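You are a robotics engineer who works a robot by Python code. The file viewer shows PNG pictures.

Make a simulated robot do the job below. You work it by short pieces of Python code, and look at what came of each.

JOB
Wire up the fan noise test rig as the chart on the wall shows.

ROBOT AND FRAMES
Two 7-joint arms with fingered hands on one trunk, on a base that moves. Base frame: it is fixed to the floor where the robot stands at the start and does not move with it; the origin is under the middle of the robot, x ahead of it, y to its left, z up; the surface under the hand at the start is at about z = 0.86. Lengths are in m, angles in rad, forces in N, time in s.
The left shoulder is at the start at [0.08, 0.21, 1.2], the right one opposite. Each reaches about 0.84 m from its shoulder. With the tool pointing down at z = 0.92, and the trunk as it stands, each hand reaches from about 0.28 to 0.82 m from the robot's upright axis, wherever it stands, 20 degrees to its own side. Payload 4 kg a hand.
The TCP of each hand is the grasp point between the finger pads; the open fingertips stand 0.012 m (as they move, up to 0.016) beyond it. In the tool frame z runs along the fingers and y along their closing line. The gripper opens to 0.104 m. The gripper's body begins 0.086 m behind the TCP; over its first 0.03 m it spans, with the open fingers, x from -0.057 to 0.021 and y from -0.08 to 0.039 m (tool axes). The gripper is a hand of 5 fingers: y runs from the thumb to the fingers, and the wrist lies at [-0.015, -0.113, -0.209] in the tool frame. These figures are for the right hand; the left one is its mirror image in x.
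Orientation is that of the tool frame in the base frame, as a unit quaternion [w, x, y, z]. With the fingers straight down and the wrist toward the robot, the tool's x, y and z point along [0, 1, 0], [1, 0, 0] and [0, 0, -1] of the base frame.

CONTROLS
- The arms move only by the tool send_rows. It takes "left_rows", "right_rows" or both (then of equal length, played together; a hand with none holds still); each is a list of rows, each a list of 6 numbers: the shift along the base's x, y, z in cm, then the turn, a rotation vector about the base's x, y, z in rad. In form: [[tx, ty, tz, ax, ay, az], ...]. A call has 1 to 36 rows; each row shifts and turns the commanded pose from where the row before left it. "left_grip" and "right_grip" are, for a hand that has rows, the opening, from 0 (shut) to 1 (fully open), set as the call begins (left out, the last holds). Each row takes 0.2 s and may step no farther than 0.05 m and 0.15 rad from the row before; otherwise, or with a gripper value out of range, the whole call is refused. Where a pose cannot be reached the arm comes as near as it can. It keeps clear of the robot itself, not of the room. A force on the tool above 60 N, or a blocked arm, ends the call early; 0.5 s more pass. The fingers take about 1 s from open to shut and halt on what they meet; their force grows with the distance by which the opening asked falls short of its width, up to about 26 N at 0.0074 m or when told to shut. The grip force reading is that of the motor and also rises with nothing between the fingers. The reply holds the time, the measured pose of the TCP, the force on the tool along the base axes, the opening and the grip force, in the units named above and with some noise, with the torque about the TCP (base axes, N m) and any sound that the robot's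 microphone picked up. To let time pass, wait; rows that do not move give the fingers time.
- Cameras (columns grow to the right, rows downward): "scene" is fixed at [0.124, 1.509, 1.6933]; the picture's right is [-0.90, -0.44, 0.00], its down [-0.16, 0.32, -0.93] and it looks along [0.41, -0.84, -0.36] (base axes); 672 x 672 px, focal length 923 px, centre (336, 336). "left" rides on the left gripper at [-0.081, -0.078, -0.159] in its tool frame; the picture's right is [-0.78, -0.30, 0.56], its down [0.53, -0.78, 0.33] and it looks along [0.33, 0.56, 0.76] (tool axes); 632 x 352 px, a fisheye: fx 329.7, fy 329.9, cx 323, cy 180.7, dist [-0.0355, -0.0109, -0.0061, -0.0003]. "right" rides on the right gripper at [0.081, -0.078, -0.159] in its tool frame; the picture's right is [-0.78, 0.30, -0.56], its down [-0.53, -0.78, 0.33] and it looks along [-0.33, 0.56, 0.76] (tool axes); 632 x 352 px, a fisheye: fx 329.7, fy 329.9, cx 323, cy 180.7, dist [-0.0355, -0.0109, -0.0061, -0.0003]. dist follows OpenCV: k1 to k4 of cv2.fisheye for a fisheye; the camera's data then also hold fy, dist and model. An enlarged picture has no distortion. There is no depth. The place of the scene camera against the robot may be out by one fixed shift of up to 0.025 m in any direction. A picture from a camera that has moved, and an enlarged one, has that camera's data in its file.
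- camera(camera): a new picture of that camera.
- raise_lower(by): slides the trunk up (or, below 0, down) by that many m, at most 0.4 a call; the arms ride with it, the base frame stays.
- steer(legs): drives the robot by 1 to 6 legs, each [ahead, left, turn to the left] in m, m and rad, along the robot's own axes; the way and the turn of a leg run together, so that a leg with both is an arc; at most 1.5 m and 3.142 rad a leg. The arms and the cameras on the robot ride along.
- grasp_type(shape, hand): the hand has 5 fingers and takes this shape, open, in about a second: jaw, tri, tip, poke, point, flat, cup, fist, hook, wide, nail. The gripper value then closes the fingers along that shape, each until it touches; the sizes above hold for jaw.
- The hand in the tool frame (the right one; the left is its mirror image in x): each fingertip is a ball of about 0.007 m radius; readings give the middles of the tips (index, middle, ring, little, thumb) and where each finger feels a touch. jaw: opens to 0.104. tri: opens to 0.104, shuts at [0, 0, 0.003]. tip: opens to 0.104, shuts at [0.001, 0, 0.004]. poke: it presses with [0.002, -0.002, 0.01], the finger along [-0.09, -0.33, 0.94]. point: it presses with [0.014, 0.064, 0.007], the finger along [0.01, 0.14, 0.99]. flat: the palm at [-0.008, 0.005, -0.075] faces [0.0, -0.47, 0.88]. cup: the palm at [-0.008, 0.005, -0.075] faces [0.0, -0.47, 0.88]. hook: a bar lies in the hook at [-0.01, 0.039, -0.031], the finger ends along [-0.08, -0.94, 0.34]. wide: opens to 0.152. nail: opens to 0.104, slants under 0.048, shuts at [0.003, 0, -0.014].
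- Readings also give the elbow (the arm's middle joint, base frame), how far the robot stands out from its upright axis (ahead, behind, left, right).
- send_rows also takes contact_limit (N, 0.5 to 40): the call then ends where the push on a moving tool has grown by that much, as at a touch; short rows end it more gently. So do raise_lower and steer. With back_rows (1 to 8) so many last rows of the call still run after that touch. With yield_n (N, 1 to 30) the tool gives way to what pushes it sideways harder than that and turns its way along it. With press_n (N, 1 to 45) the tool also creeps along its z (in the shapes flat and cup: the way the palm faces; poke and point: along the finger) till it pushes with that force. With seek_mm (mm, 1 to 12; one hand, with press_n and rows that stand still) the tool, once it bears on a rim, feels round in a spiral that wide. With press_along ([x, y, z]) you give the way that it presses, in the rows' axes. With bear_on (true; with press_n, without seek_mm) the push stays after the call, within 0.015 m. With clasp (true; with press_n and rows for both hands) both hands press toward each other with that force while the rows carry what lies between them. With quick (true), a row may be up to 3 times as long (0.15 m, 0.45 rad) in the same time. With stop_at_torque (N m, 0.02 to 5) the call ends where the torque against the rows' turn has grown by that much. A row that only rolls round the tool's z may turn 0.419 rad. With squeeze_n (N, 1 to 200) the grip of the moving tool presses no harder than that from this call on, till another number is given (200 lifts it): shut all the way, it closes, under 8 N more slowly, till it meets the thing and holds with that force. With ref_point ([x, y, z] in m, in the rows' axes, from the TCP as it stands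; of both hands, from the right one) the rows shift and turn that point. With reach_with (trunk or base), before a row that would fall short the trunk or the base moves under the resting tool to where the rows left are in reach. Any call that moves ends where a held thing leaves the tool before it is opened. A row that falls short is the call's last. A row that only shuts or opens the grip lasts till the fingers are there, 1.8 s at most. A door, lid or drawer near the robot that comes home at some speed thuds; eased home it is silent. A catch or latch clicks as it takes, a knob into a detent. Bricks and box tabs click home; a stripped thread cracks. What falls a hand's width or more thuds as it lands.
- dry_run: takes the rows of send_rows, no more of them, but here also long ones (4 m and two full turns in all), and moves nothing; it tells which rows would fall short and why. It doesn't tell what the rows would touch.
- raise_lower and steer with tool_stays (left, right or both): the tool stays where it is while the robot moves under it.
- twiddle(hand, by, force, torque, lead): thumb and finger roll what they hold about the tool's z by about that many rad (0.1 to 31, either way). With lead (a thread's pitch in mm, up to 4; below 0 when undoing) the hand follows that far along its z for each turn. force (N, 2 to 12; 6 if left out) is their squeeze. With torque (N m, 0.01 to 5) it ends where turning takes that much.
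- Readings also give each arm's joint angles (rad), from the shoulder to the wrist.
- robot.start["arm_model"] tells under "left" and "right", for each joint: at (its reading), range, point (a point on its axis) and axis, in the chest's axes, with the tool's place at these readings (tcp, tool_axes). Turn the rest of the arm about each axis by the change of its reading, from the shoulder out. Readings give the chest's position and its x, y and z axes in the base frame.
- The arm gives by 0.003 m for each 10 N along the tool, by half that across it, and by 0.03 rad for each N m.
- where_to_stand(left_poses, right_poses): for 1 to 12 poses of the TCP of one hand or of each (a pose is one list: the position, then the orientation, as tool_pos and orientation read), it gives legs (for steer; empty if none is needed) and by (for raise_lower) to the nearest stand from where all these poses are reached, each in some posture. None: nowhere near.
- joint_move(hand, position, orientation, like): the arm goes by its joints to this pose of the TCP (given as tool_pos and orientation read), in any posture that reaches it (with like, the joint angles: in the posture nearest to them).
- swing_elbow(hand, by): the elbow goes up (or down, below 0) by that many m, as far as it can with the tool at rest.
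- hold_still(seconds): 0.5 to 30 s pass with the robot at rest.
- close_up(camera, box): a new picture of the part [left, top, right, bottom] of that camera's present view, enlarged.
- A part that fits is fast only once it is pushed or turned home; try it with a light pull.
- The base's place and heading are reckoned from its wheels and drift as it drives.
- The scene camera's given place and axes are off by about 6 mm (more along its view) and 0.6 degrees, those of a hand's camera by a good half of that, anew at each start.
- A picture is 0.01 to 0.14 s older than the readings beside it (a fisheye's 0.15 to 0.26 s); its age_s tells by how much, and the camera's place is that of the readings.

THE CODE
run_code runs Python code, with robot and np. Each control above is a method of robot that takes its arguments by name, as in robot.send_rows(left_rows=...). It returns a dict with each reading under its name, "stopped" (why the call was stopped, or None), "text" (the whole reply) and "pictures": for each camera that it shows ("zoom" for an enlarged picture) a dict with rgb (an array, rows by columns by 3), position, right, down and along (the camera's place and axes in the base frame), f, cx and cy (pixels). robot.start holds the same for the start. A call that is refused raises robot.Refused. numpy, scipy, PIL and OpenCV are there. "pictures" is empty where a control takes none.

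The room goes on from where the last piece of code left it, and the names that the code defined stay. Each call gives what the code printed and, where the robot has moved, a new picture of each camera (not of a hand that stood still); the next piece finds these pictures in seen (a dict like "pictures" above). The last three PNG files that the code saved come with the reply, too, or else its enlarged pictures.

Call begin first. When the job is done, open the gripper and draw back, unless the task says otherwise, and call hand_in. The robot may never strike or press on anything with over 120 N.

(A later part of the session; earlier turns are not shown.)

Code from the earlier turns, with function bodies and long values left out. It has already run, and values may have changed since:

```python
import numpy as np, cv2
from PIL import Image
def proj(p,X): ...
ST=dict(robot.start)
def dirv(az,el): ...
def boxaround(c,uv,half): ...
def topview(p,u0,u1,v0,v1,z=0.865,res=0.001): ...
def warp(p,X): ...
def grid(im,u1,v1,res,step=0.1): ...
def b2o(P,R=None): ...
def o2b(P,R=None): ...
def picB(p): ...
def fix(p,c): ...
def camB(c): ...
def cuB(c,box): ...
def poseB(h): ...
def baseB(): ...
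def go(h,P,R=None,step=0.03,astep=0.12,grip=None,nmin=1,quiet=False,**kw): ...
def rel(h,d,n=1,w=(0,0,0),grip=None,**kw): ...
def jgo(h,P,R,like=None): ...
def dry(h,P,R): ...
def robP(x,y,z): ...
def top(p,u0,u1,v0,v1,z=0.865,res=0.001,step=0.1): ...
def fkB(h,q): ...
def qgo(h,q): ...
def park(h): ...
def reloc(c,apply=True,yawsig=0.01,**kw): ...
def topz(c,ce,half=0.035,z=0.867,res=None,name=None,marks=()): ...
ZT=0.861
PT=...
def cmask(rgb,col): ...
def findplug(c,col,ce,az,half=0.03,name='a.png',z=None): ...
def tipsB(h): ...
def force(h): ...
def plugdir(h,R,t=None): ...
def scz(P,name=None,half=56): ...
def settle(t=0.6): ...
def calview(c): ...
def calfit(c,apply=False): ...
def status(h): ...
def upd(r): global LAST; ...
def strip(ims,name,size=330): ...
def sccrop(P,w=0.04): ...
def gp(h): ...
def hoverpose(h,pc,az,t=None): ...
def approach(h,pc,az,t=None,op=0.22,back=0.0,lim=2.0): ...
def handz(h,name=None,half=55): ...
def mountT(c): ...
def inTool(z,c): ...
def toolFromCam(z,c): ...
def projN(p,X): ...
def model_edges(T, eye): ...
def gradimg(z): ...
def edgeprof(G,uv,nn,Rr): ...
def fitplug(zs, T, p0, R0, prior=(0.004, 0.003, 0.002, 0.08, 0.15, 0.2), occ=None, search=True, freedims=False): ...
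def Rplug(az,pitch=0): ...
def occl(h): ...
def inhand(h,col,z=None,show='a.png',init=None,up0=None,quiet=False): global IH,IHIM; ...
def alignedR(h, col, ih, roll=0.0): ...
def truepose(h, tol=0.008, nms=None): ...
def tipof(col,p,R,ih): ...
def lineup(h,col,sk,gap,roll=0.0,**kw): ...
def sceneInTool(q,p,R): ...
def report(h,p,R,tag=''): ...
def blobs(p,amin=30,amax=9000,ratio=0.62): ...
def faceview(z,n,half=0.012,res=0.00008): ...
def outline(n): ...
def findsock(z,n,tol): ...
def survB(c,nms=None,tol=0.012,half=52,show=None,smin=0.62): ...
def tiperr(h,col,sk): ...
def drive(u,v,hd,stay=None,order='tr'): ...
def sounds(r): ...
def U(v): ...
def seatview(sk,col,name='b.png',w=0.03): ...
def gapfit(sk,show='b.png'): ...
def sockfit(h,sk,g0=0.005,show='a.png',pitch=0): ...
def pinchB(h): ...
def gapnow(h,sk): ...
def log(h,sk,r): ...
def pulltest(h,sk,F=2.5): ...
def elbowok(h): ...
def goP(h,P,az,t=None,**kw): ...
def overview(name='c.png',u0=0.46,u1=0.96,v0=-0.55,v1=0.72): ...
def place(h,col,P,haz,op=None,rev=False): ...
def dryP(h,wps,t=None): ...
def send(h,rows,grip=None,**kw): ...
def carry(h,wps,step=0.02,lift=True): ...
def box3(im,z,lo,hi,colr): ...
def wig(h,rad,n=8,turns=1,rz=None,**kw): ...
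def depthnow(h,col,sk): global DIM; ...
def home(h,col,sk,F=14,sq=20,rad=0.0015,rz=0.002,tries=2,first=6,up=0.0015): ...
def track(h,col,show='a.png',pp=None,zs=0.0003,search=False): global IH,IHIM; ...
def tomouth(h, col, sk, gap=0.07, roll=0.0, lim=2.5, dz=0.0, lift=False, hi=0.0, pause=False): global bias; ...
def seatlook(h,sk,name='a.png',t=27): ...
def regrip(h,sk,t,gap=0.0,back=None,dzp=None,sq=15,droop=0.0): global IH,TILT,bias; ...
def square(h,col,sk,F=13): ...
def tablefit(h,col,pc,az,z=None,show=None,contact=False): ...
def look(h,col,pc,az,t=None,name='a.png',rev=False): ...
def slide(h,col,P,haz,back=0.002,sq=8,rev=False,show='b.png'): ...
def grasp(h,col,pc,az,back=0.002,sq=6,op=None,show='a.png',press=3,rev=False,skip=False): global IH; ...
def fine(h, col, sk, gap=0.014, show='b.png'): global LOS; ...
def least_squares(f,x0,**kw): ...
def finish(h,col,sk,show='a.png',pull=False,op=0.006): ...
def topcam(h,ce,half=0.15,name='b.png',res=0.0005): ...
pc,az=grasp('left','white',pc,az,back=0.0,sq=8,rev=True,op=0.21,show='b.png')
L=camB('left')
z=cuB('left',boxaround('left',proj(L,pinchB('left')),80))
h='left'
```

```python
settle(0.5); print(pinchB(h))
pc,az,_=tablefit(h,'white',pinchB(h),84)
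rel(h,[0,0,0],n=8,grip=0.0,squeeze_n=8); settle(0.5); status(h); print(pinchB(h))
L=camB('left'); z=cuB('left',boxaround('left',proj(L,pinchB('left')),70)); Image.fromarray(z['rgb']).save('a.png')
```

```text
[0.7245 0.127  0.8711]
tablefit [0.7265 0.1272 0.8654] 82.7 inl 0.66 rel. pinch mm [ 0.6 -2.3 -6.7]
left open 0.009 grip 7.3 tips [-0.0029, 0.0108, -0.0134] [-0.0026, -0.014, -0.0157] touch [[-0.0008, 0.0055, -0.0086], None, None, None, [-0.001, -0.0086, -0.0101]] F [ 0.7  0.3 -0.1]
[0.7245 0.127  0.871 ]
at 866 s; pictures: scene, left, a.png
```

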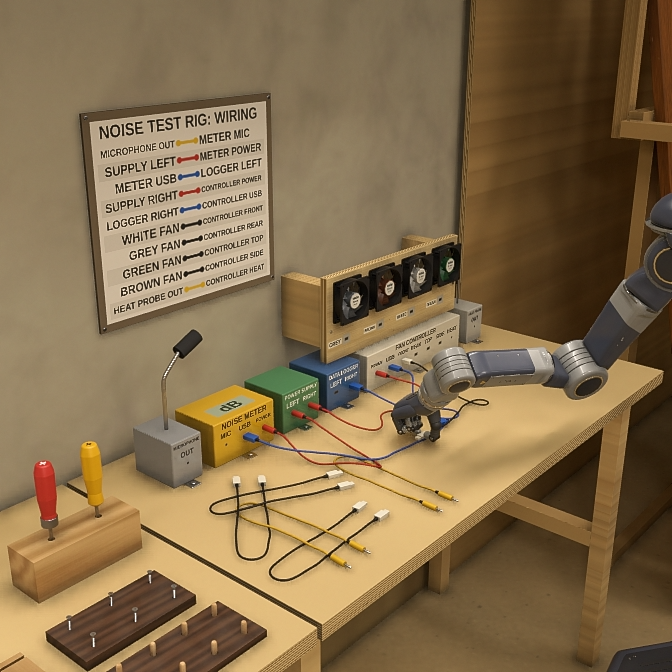

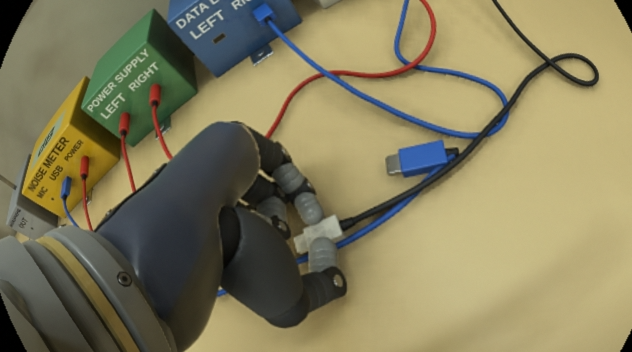

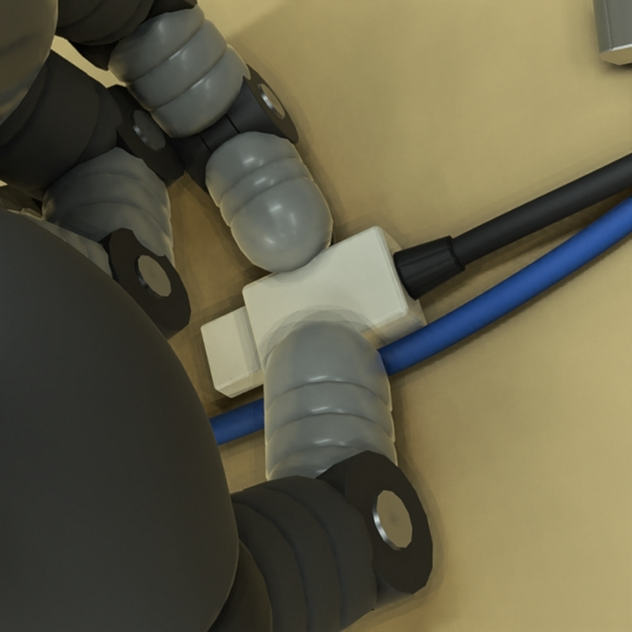

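```python
rel(h,[0,0,0.008],n=2); status(h)
ok=carry(h,[([0.69,0.125,0.885],-92),([0.625,0.10,0.88],-85)],step=0.01,lift=False)
goP(h,[0.625,0.10,0.876],-85); r=rel(h,[0,0,-0.008],n=6,contact_limit=1.5)
rel(h,[0,0,0],n=4,grip=0.025/0.104); rel(h,[0,0,0.04],n=3); settle(0.5)
topcam(h,[0.70,0.03],0.13,'b.png'); overview('c.png')
```

```text
left open 0.009 grip 7.9 tips [-0.0029, 0.0108, -0.0134] [-0.0026, -0.014, -0.0157] touch [[-0.0002, 0.0055, -0.0089], None, None, None, [-0.0005, -0.0082, -0.01]] F [-0.3 -0.1  0.2]
carried, opening 0.009
at 875 s; pictures: scene, left, b.png, c.png
```

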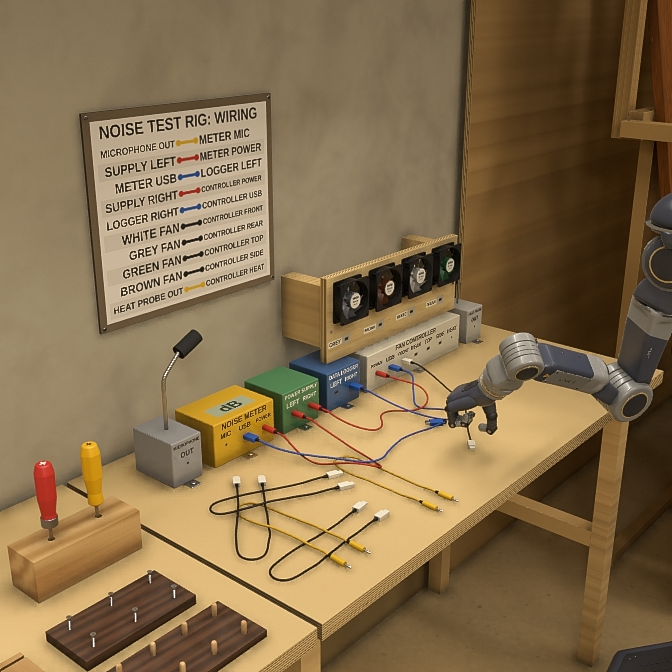

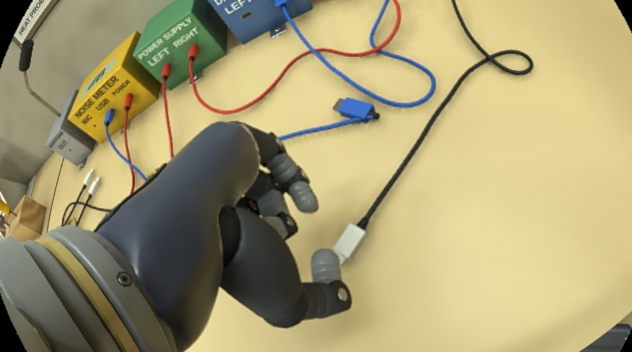

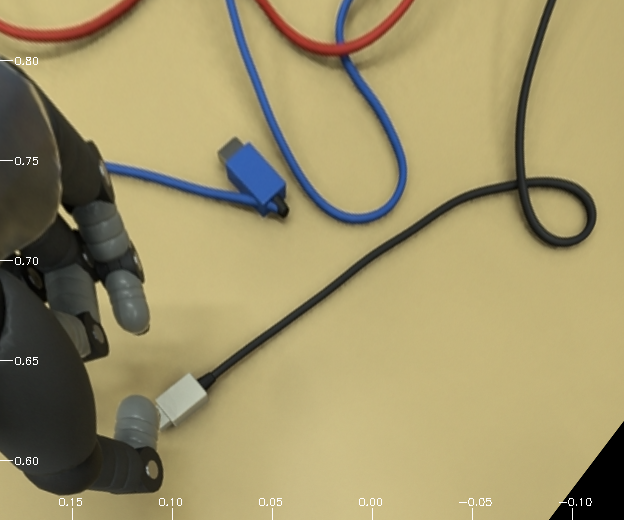

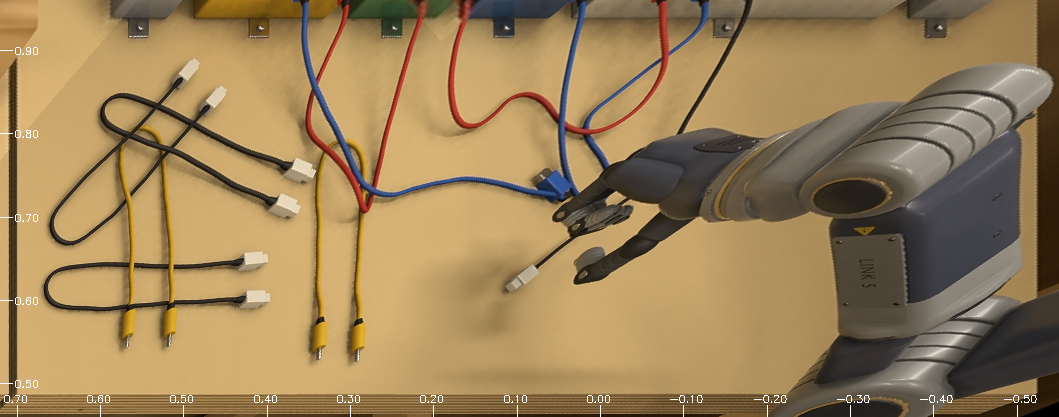

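```python
TILT=27
goP(h,[0.66,0.08,0.94],-60,t=18); goP(h,[0.70,0.06,0.94],0,t=27)
o=look(h,'blue',[0.743,0.058],35); print(o)
L=camB('left'); z=cuB('left',boxaround('left',proj(L,[0.743,0.058,0.866]),53)); Image.fromarray(z['rgb']).save('b.png')
Image.fromarray(sccrop(np.array([0.743,0.058,0.866]),0.05)['rgb']).save('c.png')
```

```text
blue centre [0.7358 0.0601] az 41.25 len 0.0298 wid 0.0214
look fit [0.7365 0.0587 0.8649] 41.6 inl 0.88
(array([0.7365, 0.0587, 0.8649]), np.float64(41.637089241172795))
at 881 s; pictures: scene, left, a.png, b.png, c.png
```

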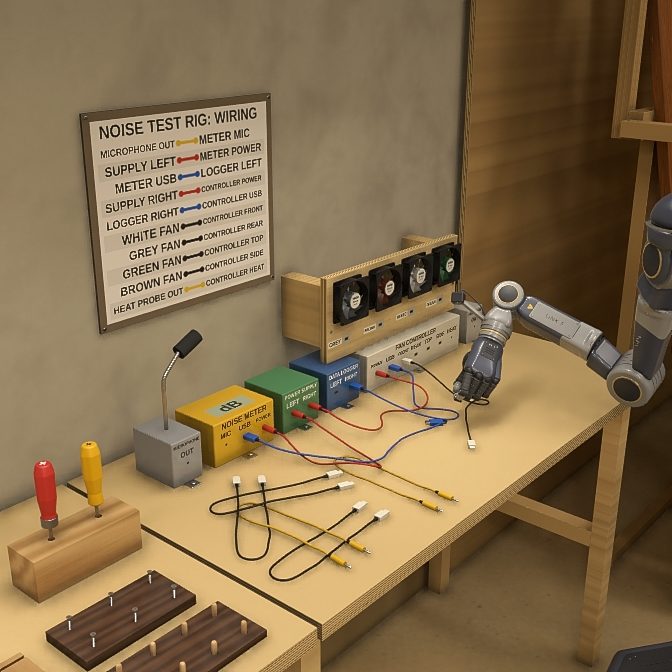

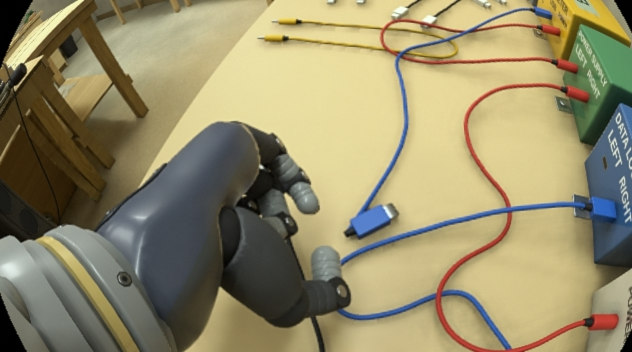

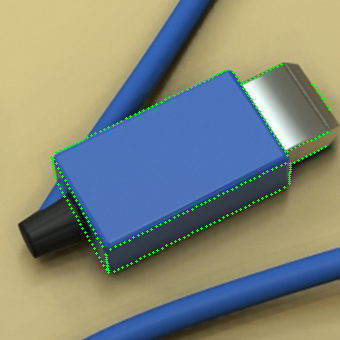

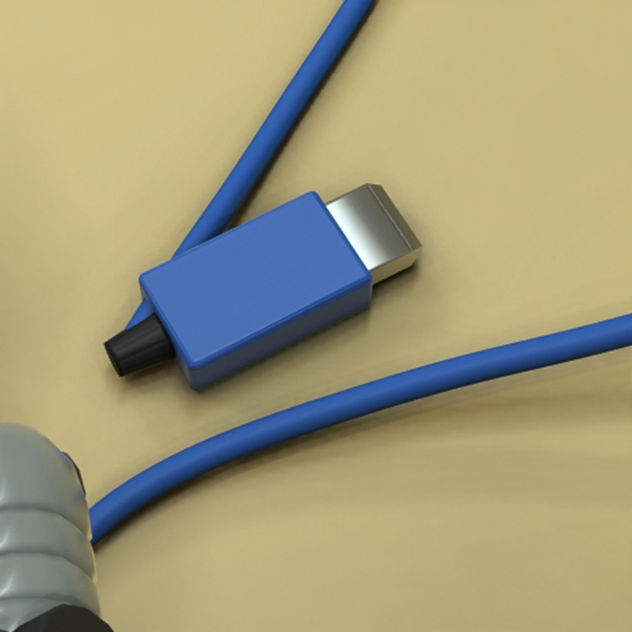

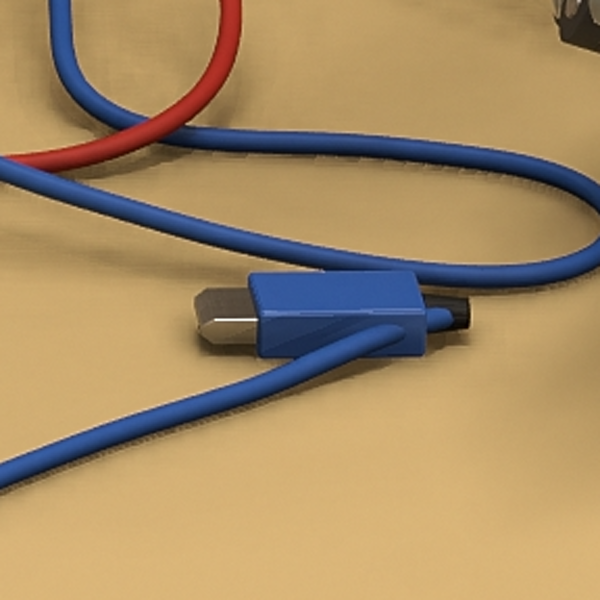

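```python
pc,az=o
P=pc-0.0*dirv(az,0)+0.004*dirv(az,0)
goP(h,[P[0],P[1],0.885],az,grip=0.026/0.104); settle(0.5)
c2,a2,ih=tablefit(h,'blue',pc,az)
print(pinchB(h))
```

```text
tablefit [0.7373 0.0565 0.8649] 41.9 inl 0.86 rel. pinch mm [ -5.8  -2.7 -19.4]
[0.7387 0.0634 0.8836]
at 883 s; pictures: scene, left, 1520_zoom.png
```

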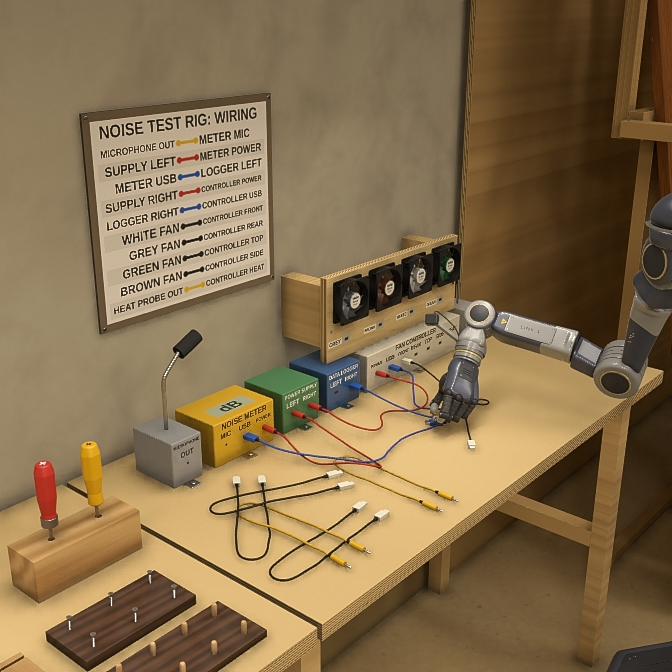

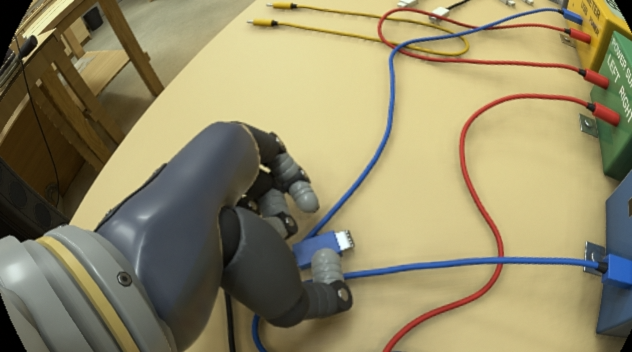

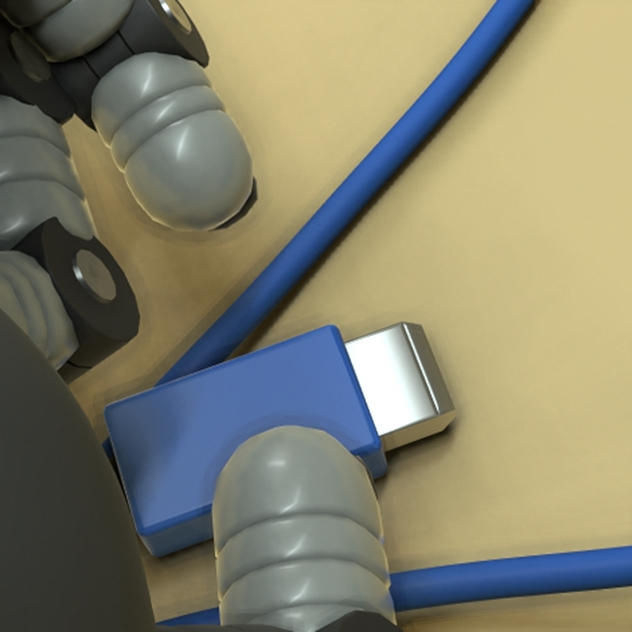

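```python
d=Rplug(a2)@np.array([-0.0005,-0.003,0]); rel(h,d,n=1)
r=rel(h,[0,0,0.8702-pinchB(h)[2]],n=8,contact_limit=1.5); settle(0.5); print(pinchB(h),force(h))
rel(h,[0,0,0],n=8,grip=0.0,squeeze_n=8); settle(0.5); status(h); print(pinchB(h))
L=camB('left'); z=cuB('left',boxaround('left',proj(L,pinchB('left')),60)); Image.fromarray(z['rgb']).save('a.png')
```

```text
[0.7409 0.0604 0.8728] [-0.5092 -0.0259 -0.2   ]
left open 0.0048 grip 7.5 tips [-0.0037, 0.0088, -0.0112] [-0.0028, -0.0167, -0.0132] touch [[-0.0015, 0.0042, -0.0064], None, None, None, [-0.0002, -0.0113, -0.0063]] F [ 0.1 -1.7  3.9]
[0.7403 0.0592 0.8729]
at 889 s; pictures: scene, left, a.png
```

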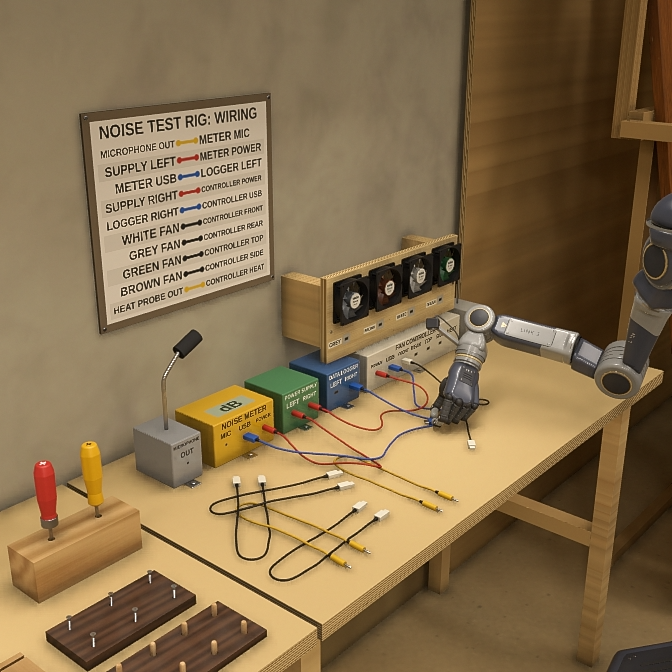

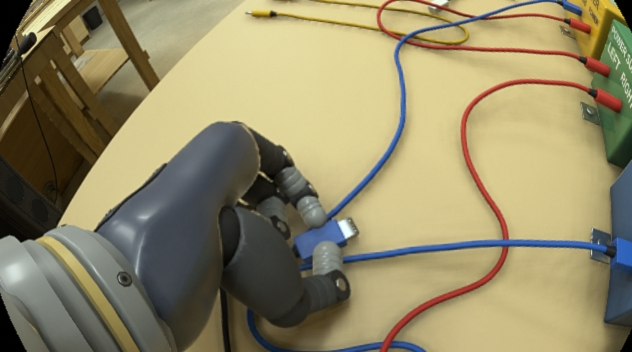

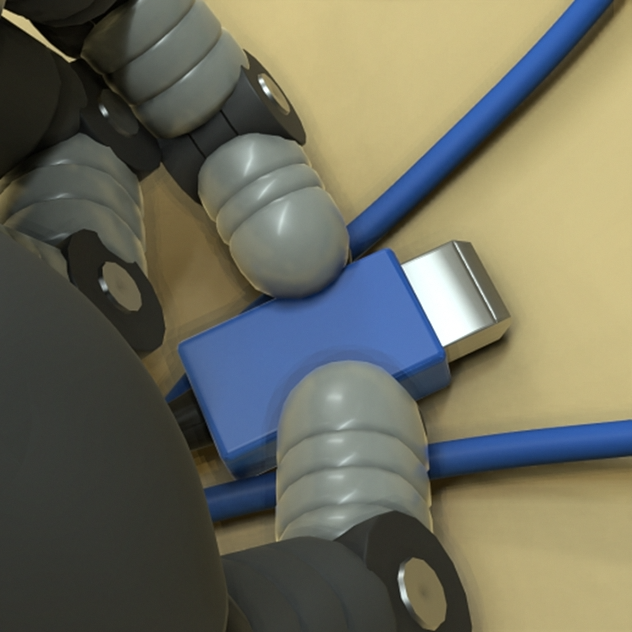

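```python
zz=pinchB(h)[2]
goP(h,[0.742,0.066,zz],15,step=0.005,astep=0.08); goP(h,[0.75,0.095,zz],-5,step=0.006,astep=0.08); status(h)
rel(h,[0,0,0],n=4,grip=0.026/0.104); rel(h,[0,0,0.015],n=2); settle(0.5)
c2,a2,ih=tablefit(h,'blue',pinchB(h)-[0.004,0,0],-5,show='a.png')
```

```text
left open 0.0045 grip 8.4 tips [-0.0037, 0.0088, -0.0112] [-0.0039, -0.0172, -0.0129] touch [[-0.0015, 0.0036, -0.0069], None, None, None, [-0.0003, -0.0115, -0.0072]] F [-1.1 -1.1  1.6]
tablefit [0.7474 0.0947 0.8652] 1.0 inl 0.92 rel. pinch mm [ -3.4  -0.2 -23.3]
at 895 s; pictures: scene, left, a.png
```

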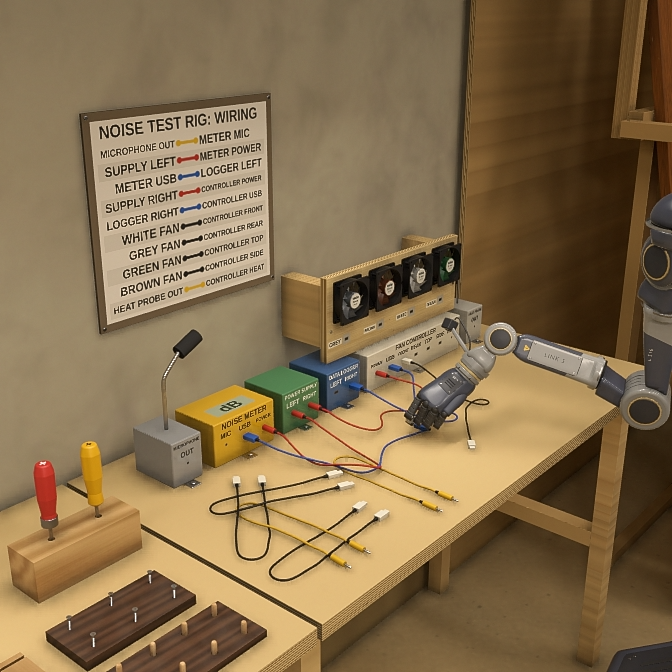

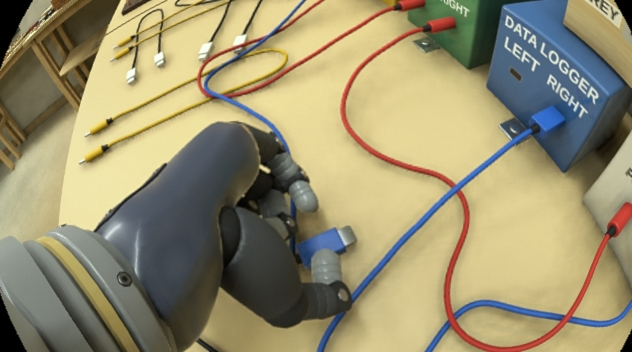

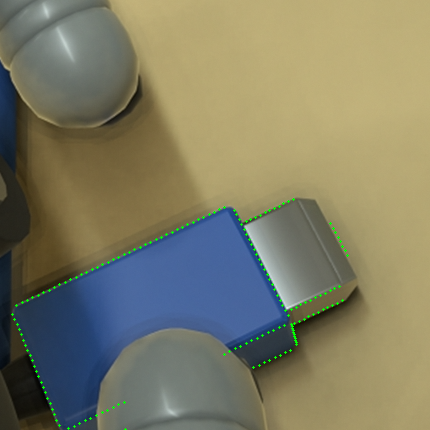

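```python
dryP(h,[([0.85,0.1365,0.905],0),([0.93,0.1365,0.903],0)])
print(baseB())
pc,az=grasp(h,'blue',c2,a2,back=0.003,sq=8,show='a.png')
```

```text
2 every row is in reach
[  0.1645  -0.2125 -35.2876]
tips mid [0.7409 0.0934 0.8734] want [0.7444 0.0946 0.8683]
tablefit [0.7488 0.0947 0.8651] 2.4 inl 0.94 rel. pinch mm [ 5.5 -0.8 -6.9]
left open 0.0129 grip 8.8 tips [-0.0033, 0.0131, -0.0145] [-0.003, -0.015, -0.0146] touch [[-0.007, 0.0089, -0.0074], None, None, None, [0.0, -0.0094, -0.0103]] F [-1.  -0.6  3.7]
pinch stands high: 10.8 mm
tablefit [0.7476 0.0938 0.8652] 13.7 inl 0.86 rel. pinch mm [ 1.3  1.2 -6.6]
 front (fwd,left,up) mm [14.7  4.5 -6.6] yaw 12.8 pitch 0.0 roll 0.4
at 906 s; pictures: scene, left, a.png
```

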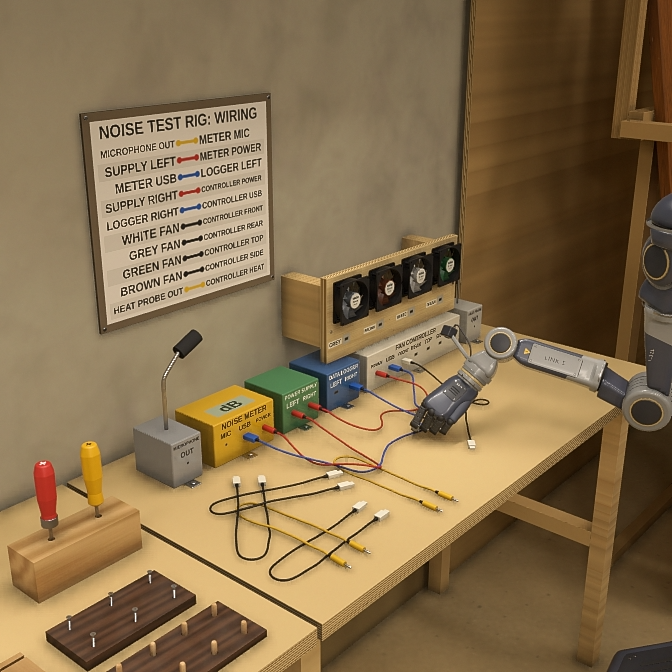

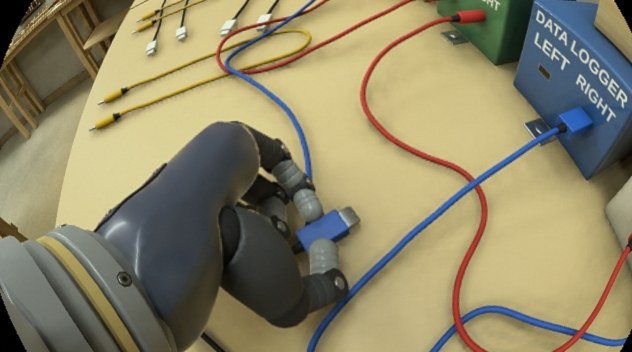

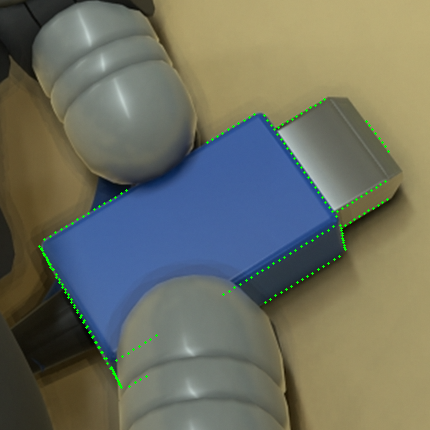

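```python
rel(h,[0,0,0.003],n=1); zz=pinchB(h)[2]
goP(h,[0.742,0.125,zz],-45,step=0.008); goP(h,[0.735,0.125,zz],-85,step=0.008); goP(h,[0.738,0.105,zz],-85,step=0.008); status(h)
rel(h,[0,0,-0.003],n=2); rel(h,[0,0,0],n=4,grip=0.026/0.104); rel(h,[0,0,0.015],n=2); settle(0.5)
c2,a2,ih=tablefit(h,'blue',pinchB(h),-75,show='a.png')
```

```text
left open 0.0103 grip 8.4 tips [-0.0034, 0.0124, -0.0135] [-0.0035, -0.0137, -0.0144] touch [[-0.0001, 0.0072, -0.0068], None, None, None, [0.0008, -0.0092, -0.009]] F [-0.1  1.   2.7]
tablefit [0.7444 0.099  0.8652] -89.2 inl 0.89 rel. pinch mm [  4.9   4.9 -19.2]
at 916 s; pictures: scene, left, a.png
```

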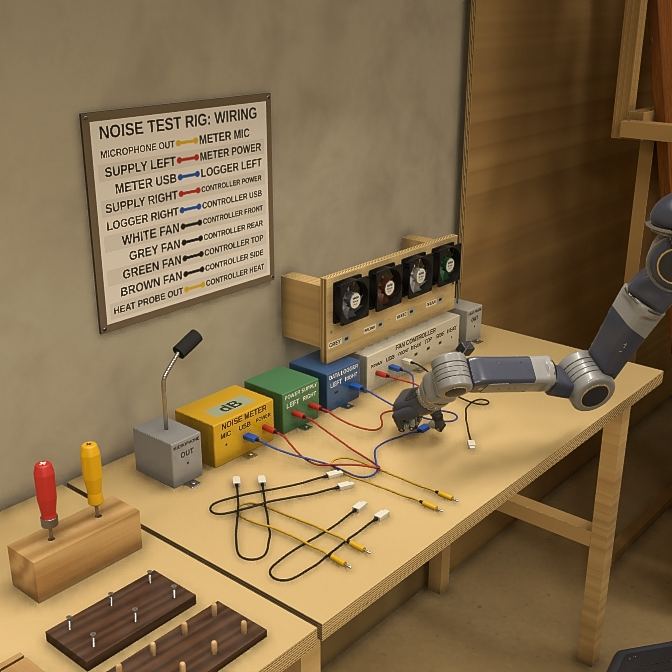

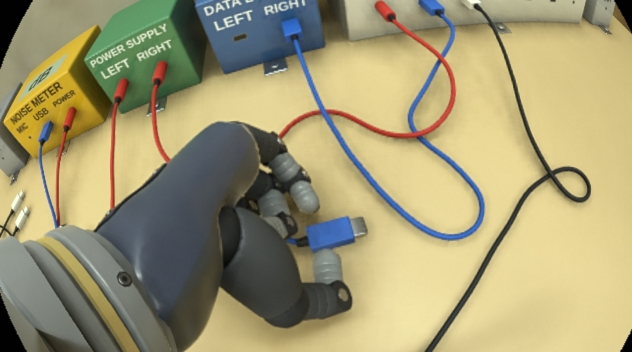

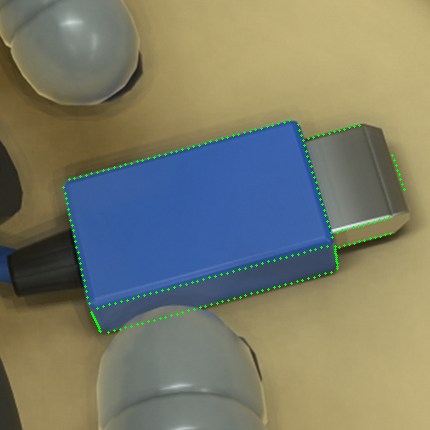

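```python
pc,az=grasp(h,'blue',c2,a2,back=0.003,sq=8,show='a.png')
```

```text
tips mid [0.7455 0.1021 0.8677] want [0.7443 0.102  0.8683]
tablefit [0.7431 0.0986 0.8653] -89.4 inl 0.84 rel. pinch mm [ 4.6 -1.9 -4.3]
left open 0.0114 grip 8.1 tips [-0.0028, 0.0126, -0.0136] [-0.0031, -0.0155, -0.0153] touch [[0.0002, 0.0084, -0.0097], None, None, None, [-0.0023, -0.0084, -0.012]] F [-0.8 -0.3  3.2]
tablefit [0.7435 0.0975 0.8653] -89.3 inl 0.91 rel. pinch mm [ 3.7  0.8 -3.5]
 front (fwd,left,up) mm [17.7  0.8 -3.6] yaw -0.1 pitch -0.3 roll -0.1
at 927 s; pictures: scene, left, a.png
```

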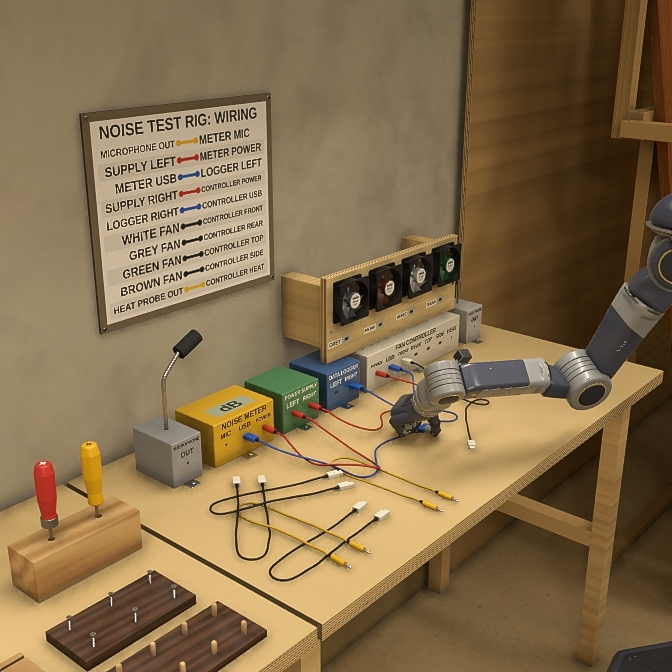

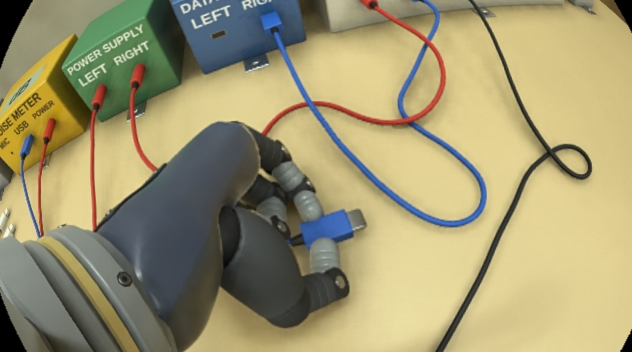

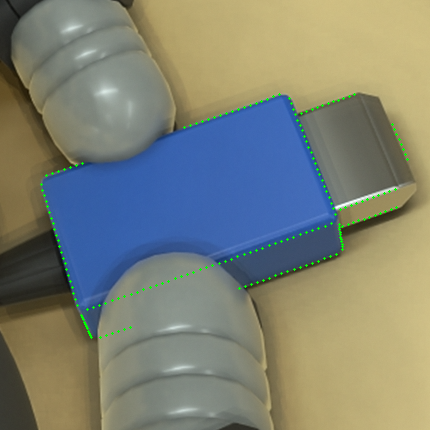

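```python
ok=carry(h,[([0.76,0.125,0.915],-45),([0.80,0.1365,0.915],0)])
if ok:
    r=tomouth(h,'blue','lL',hi=0.008)
    print(depthnow(h,'blue','lL')); Image.fromarray(DIM).save('a.png')
```

```text
carried, opening 0.0113
track inl 0.88 front (fwd,left,up) mm [17.7  0.1 -3.9] yaw -2.1 pitch -1.4 roll -1.1
track inl 0.87 front (fwd,left,up) mm [17.6  0.2 -4.1] yaw -2.0 pitch -1.9 roll -1.1
truepose ['lL'] shift mm [-1.4 -0.4 -0.1] vs tcp reading [-1.7 -0.6  1.2] maxres 0.01
tip-socket mm [-70.9  -1.3   7.2] axis [ 1.    -0.004 -0.003] open 0.0113
at mouth [2.3 1.  0.7] [-1.5  1.   0.8] []
(np.float64(7.475953034441485), 0.891566265060241)
at 939 s; pictures: scene, left, a.png
```

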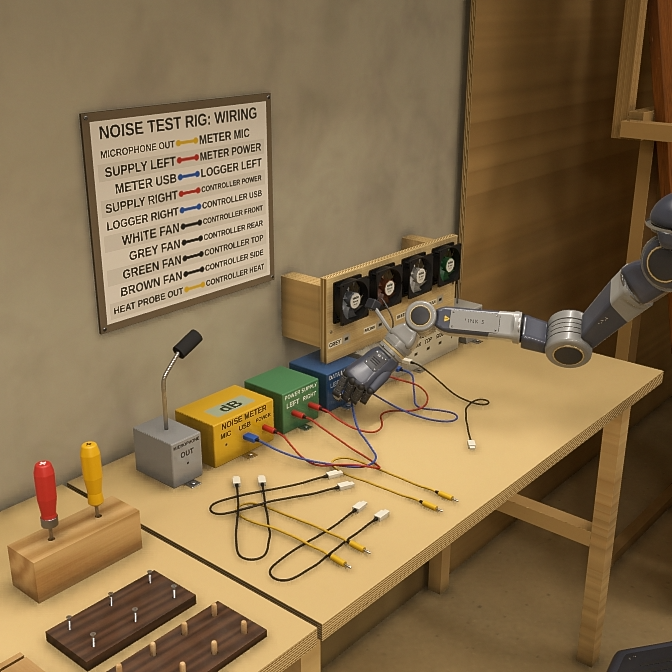

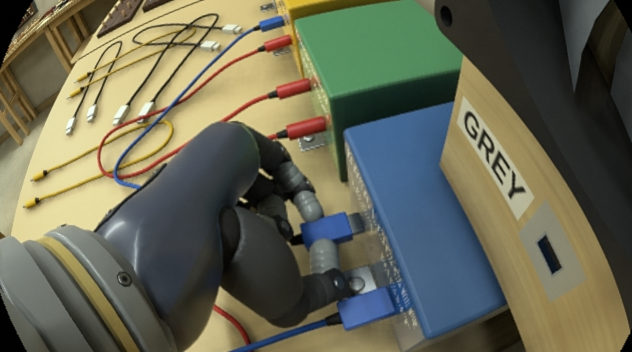

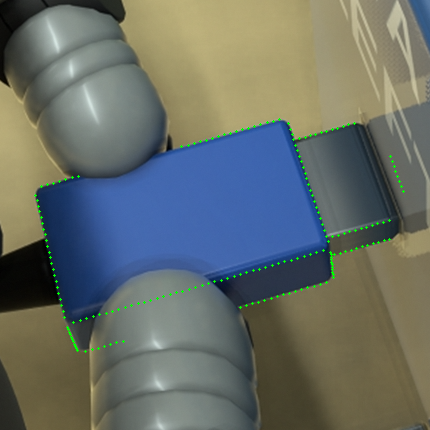

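```python
ok=home(h,'blue','lL',up=.0003,rad=.0012,rz=.0015); print(ok)
if ok: g=finish(h,'blue','lL',op=0.004)
else: Image.fromarray(DIM).save('a.png')
```

```text
pinch [-23.4  -0.8   5.1] gap 5.4 (0.89) F [-6.6  0.9  0.3] op 0.0107 g 19.8 [] 
pinch [-15.3   0.1   4.2] gap -0.2 (0.78) F [-8.5  1.  -0.1] op 0.0107 g 20.3 ['heard: snap'] 
True
square [-14.7  -0.1   4.2] [-12.4  -0.7   0.8] gap -0.7
lL gap mm -0.2 score 3.3
at 954 s; pictures: scene, left, a.png
```

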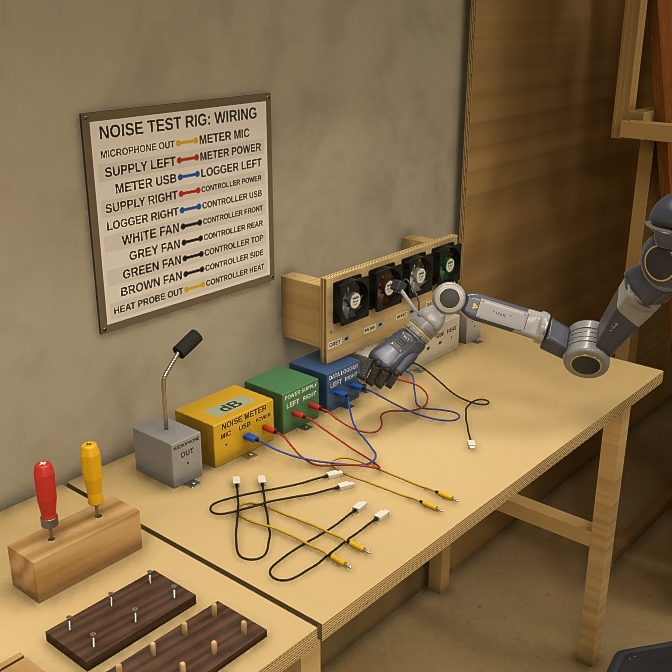

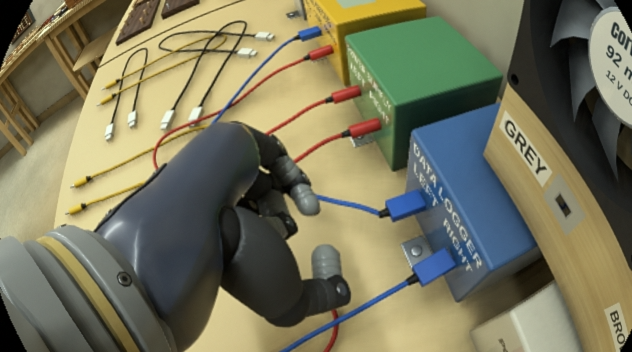

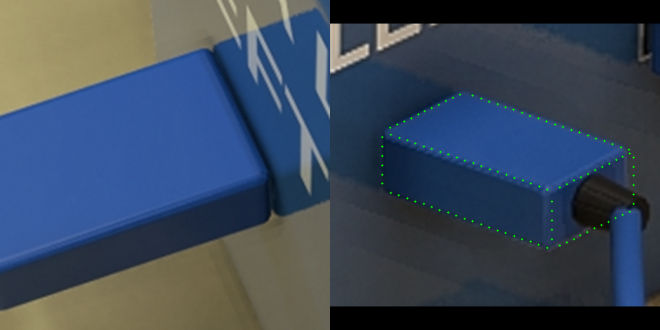

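```python
goP(h,[0.72,0.10,0.98],-10,t=27)
drive(0.162,0.19,-35)
goP(h,[0.76,0.42,0.97],-10,t=27); settle(); reloc(h,tol=0.02)
print(baseB())
TILT=20
dryP(h,[([0.60,0.32,0.93],-90),([0.552,0.296,0.90],-176),([0.552,0.296,0.868],-176),([0.552,0.296,0.92],-176),([0.58,0.1,0.93],-100),([0.58,-0.10,0.868],-70)])
dryP(h,[([0.60,0.32,0.93],-90),([0.555,0.34,0.90],-179),([0.555,0.34,0.868],-179),([0.555,0.34,0.95],-179),([0.62,0.1,0.98],-90),([0.74,-0.25,0.868],-40)])
overview('c.png')
```

```text
base [  0.1701   0.1852 -34.8292] None
go: off by [-0.0038 -0.004   0.0031] 0.006
reloc ['mic', 'mMIC'] du,dv mm [ 1.1 -2.6] yaw deg 0.17 dz 0.3 maxres mm 0.11
[  0.1681   0.1902 -35.1165]
20 every row is in reach
23 left hand would fall short: row 23 (row 23: joint 4 at its end (1 is at the shoulder); short by 0.069 m and 0.157 rad; no clear posture reaches the last pose from here; it does with the base 0.2 m ahead and 0.0 to the left; with reach_with the robot looks for a place from which the rows are in reach)
at 961 s; pictures: scene, right, left, c.png
```

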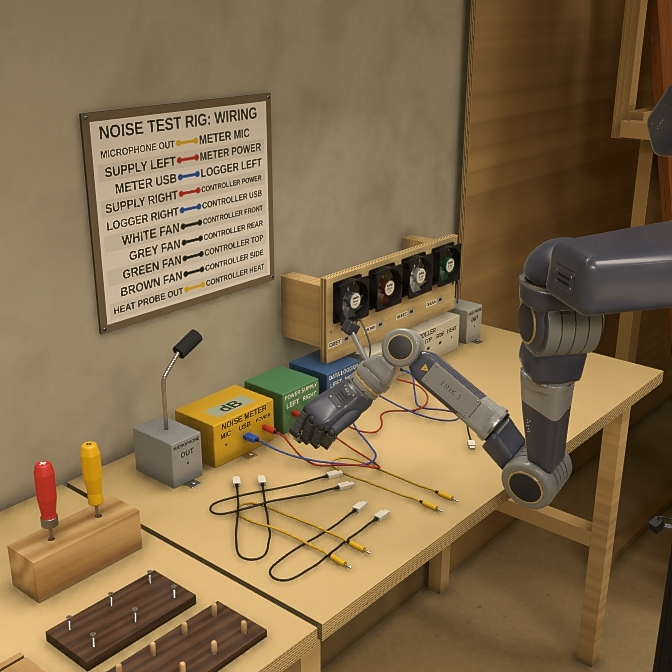

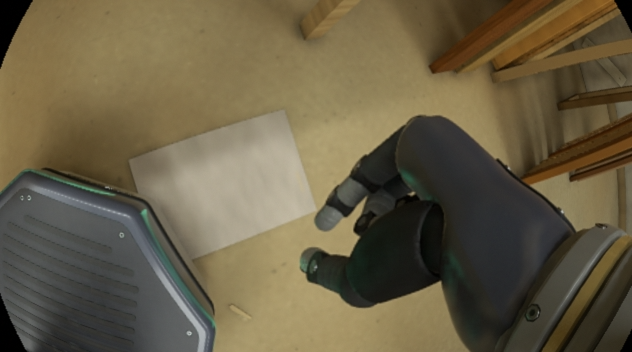

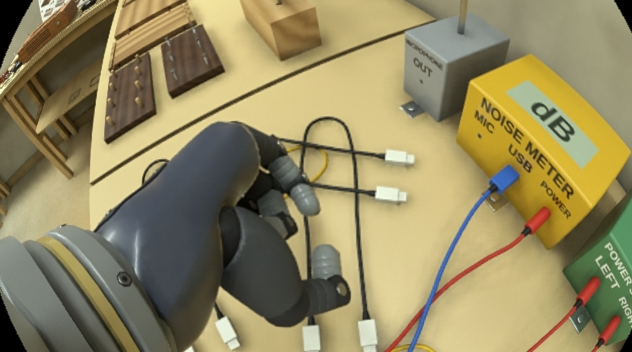

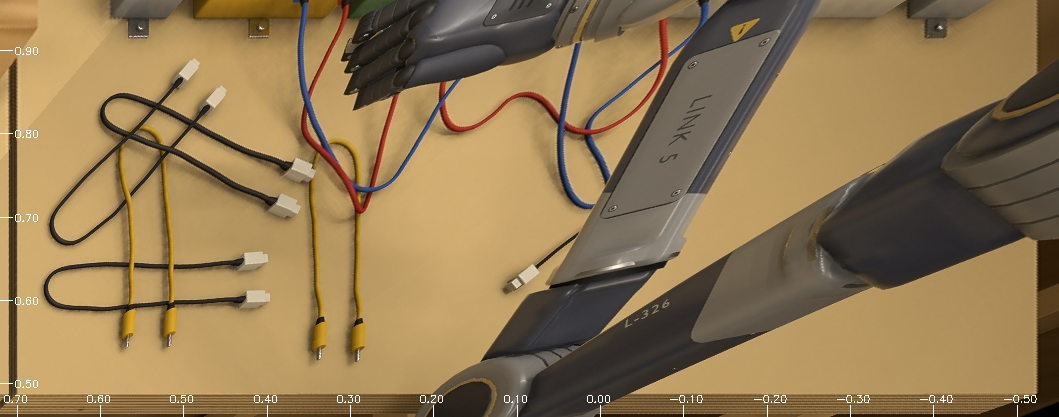

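```python
goP(h,[0.62,0.34,0.95],-90)
o=look(h,'yellow',[0.555,0.340],-179); print(o)
L=camB('left'); z=cuB('left',boxaround('left',proj(L,[0.555,0.34,0.866]),53)); Image.fromarray(z['rgb']).save('b.png')
```

```text
yellow centre [0.556  0.3408] az -182.0 len 0.029 wid 0.0059
look fit [0.5561 0.3388 0.8657] 178.0 inl 0.79
(array([0.5561, 0.3388, 0.8657]), np.float64(178.00709391817756))
at 968 s; pictures: scene, left, a.png, b.png
```

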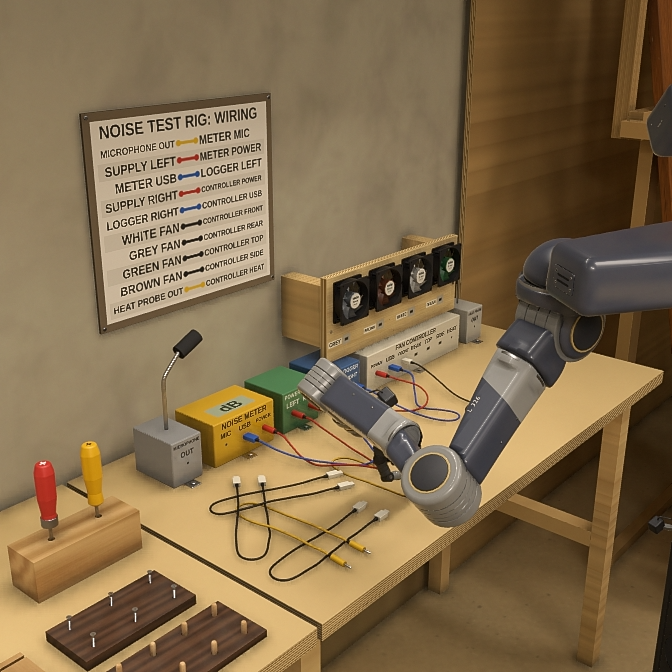

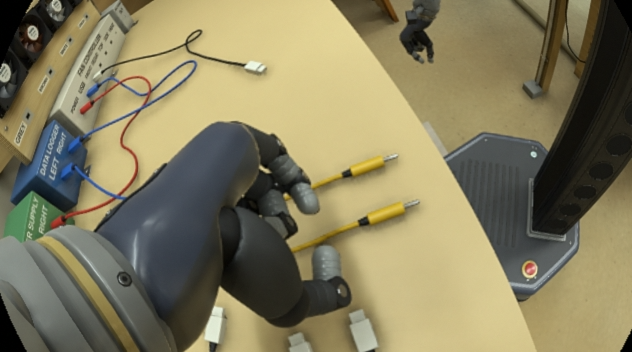

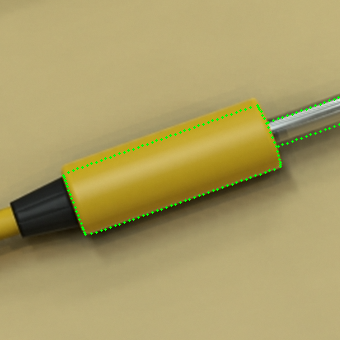

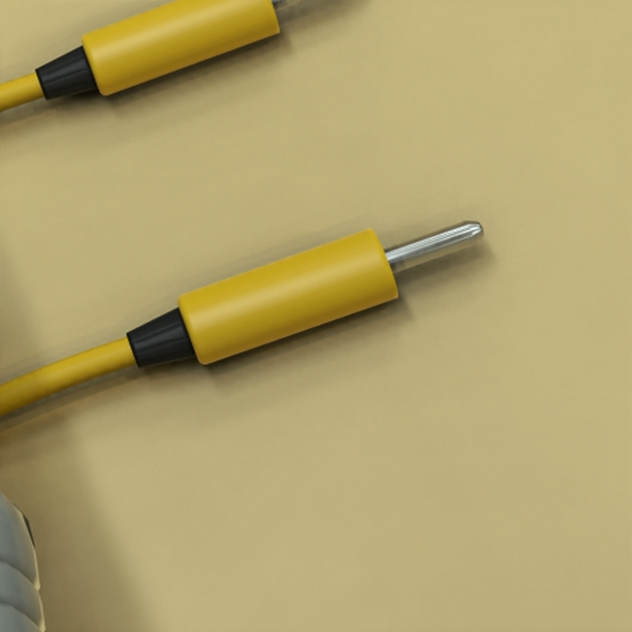

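```python
T=dict(PT['yellow'],w=0.010,h=0.010,ch=0.001,pin=0.0135)
pc,az=o; pc=np.array([pc[0],pc[1]-0.0003,ZT+0.005])
pf,Rf,ims,info=fitplug([z],T,pc+T['L']/2*dirv(az,0),Rplug(az),prior=(0.004,0.004,0.0002,0.01,0.005,0.2),freedims=True)
print(pf,info['T'],info['inl']); Image.fromarray(cv2.resize(ims[0][180:420,100:520],None,fx=2,fy=2,interpolation=cv2.INTER_CUBIC)).save('a.png')
```

```text
[0.542  0.3392 0.866 ] {'L': np.float64(0.028283878138222755), 'w': np.float64(0.010109851114619272), 'h': np.float64(0.010109851114619272), 'pin': np.float64(0.013648015161392402), 'pw': np.float64(0.0029398292569103113), 'ph': np.float64(0.0029398292569103113), 'rnd': True, 'ch': 0.001} 0.9872611464968153
at 968 s; pictures: a.png
```

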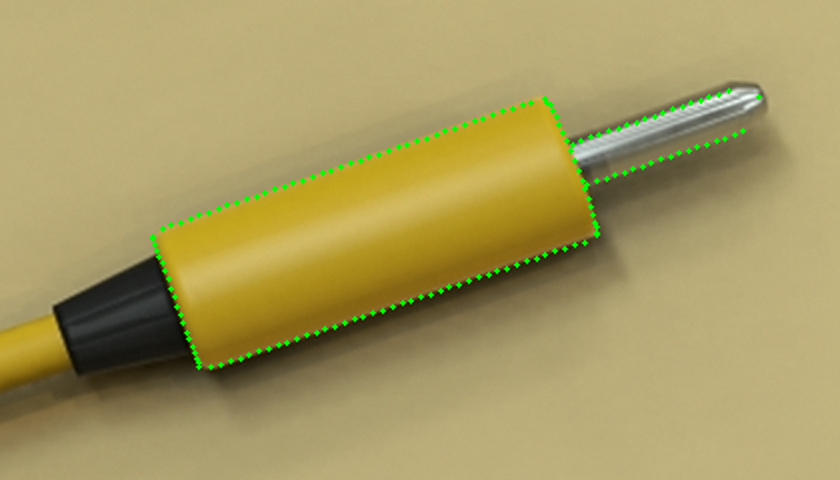

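```python
PT['yellow']=dict(L=0.028,w=0.010,h=0.010,pin=0.014,pw=0.0035,ph=0.0035,rnd=True,ch=0.0012)
az=np.degrees(np.arctan2(Rf[1,0],Rf[0,0])); pc=pf-Rf[:,0]*0.014
if az>0: az-=360
print(pc,az)
pc,az=grasp(h,'yellow',pc,az,back=0.003,sq=7,show='a.png')
```

```text
[0.556  0.3385 0.866 ] -182.96189116597242
tips mid [0.5597 0.3404 0.8673] want [0.559  0.3383 0.8683]
tablefit [0.558  0.339  0.8662] 177.5 inl 0.97 rel. pinch mm [ 1.7  2.1 -3.5]
left open 0.0038 grip 6.6 tips [-0.0039, 0.0069, -0.0145] [-0.0025, -0.0124, -0.0167] touch [[-0.0043, 0.0028, -0.0117], None, None, None, [-0.0023, -0.0061, -0.0132]] F [ 0.8 -0.2  3.1]
tablefit [0.5563 0.3386 0.8661] 174.9 inl 0.95 rel. pinch mm [ 3.7 -0.5 -2.7]
 front (fwd,left,up) mm [17.7 -1.1 -2.8] yaw -2.1 pitch -0.3 roll -0.2
at 979 s; pictures: scene, left, a.png
```

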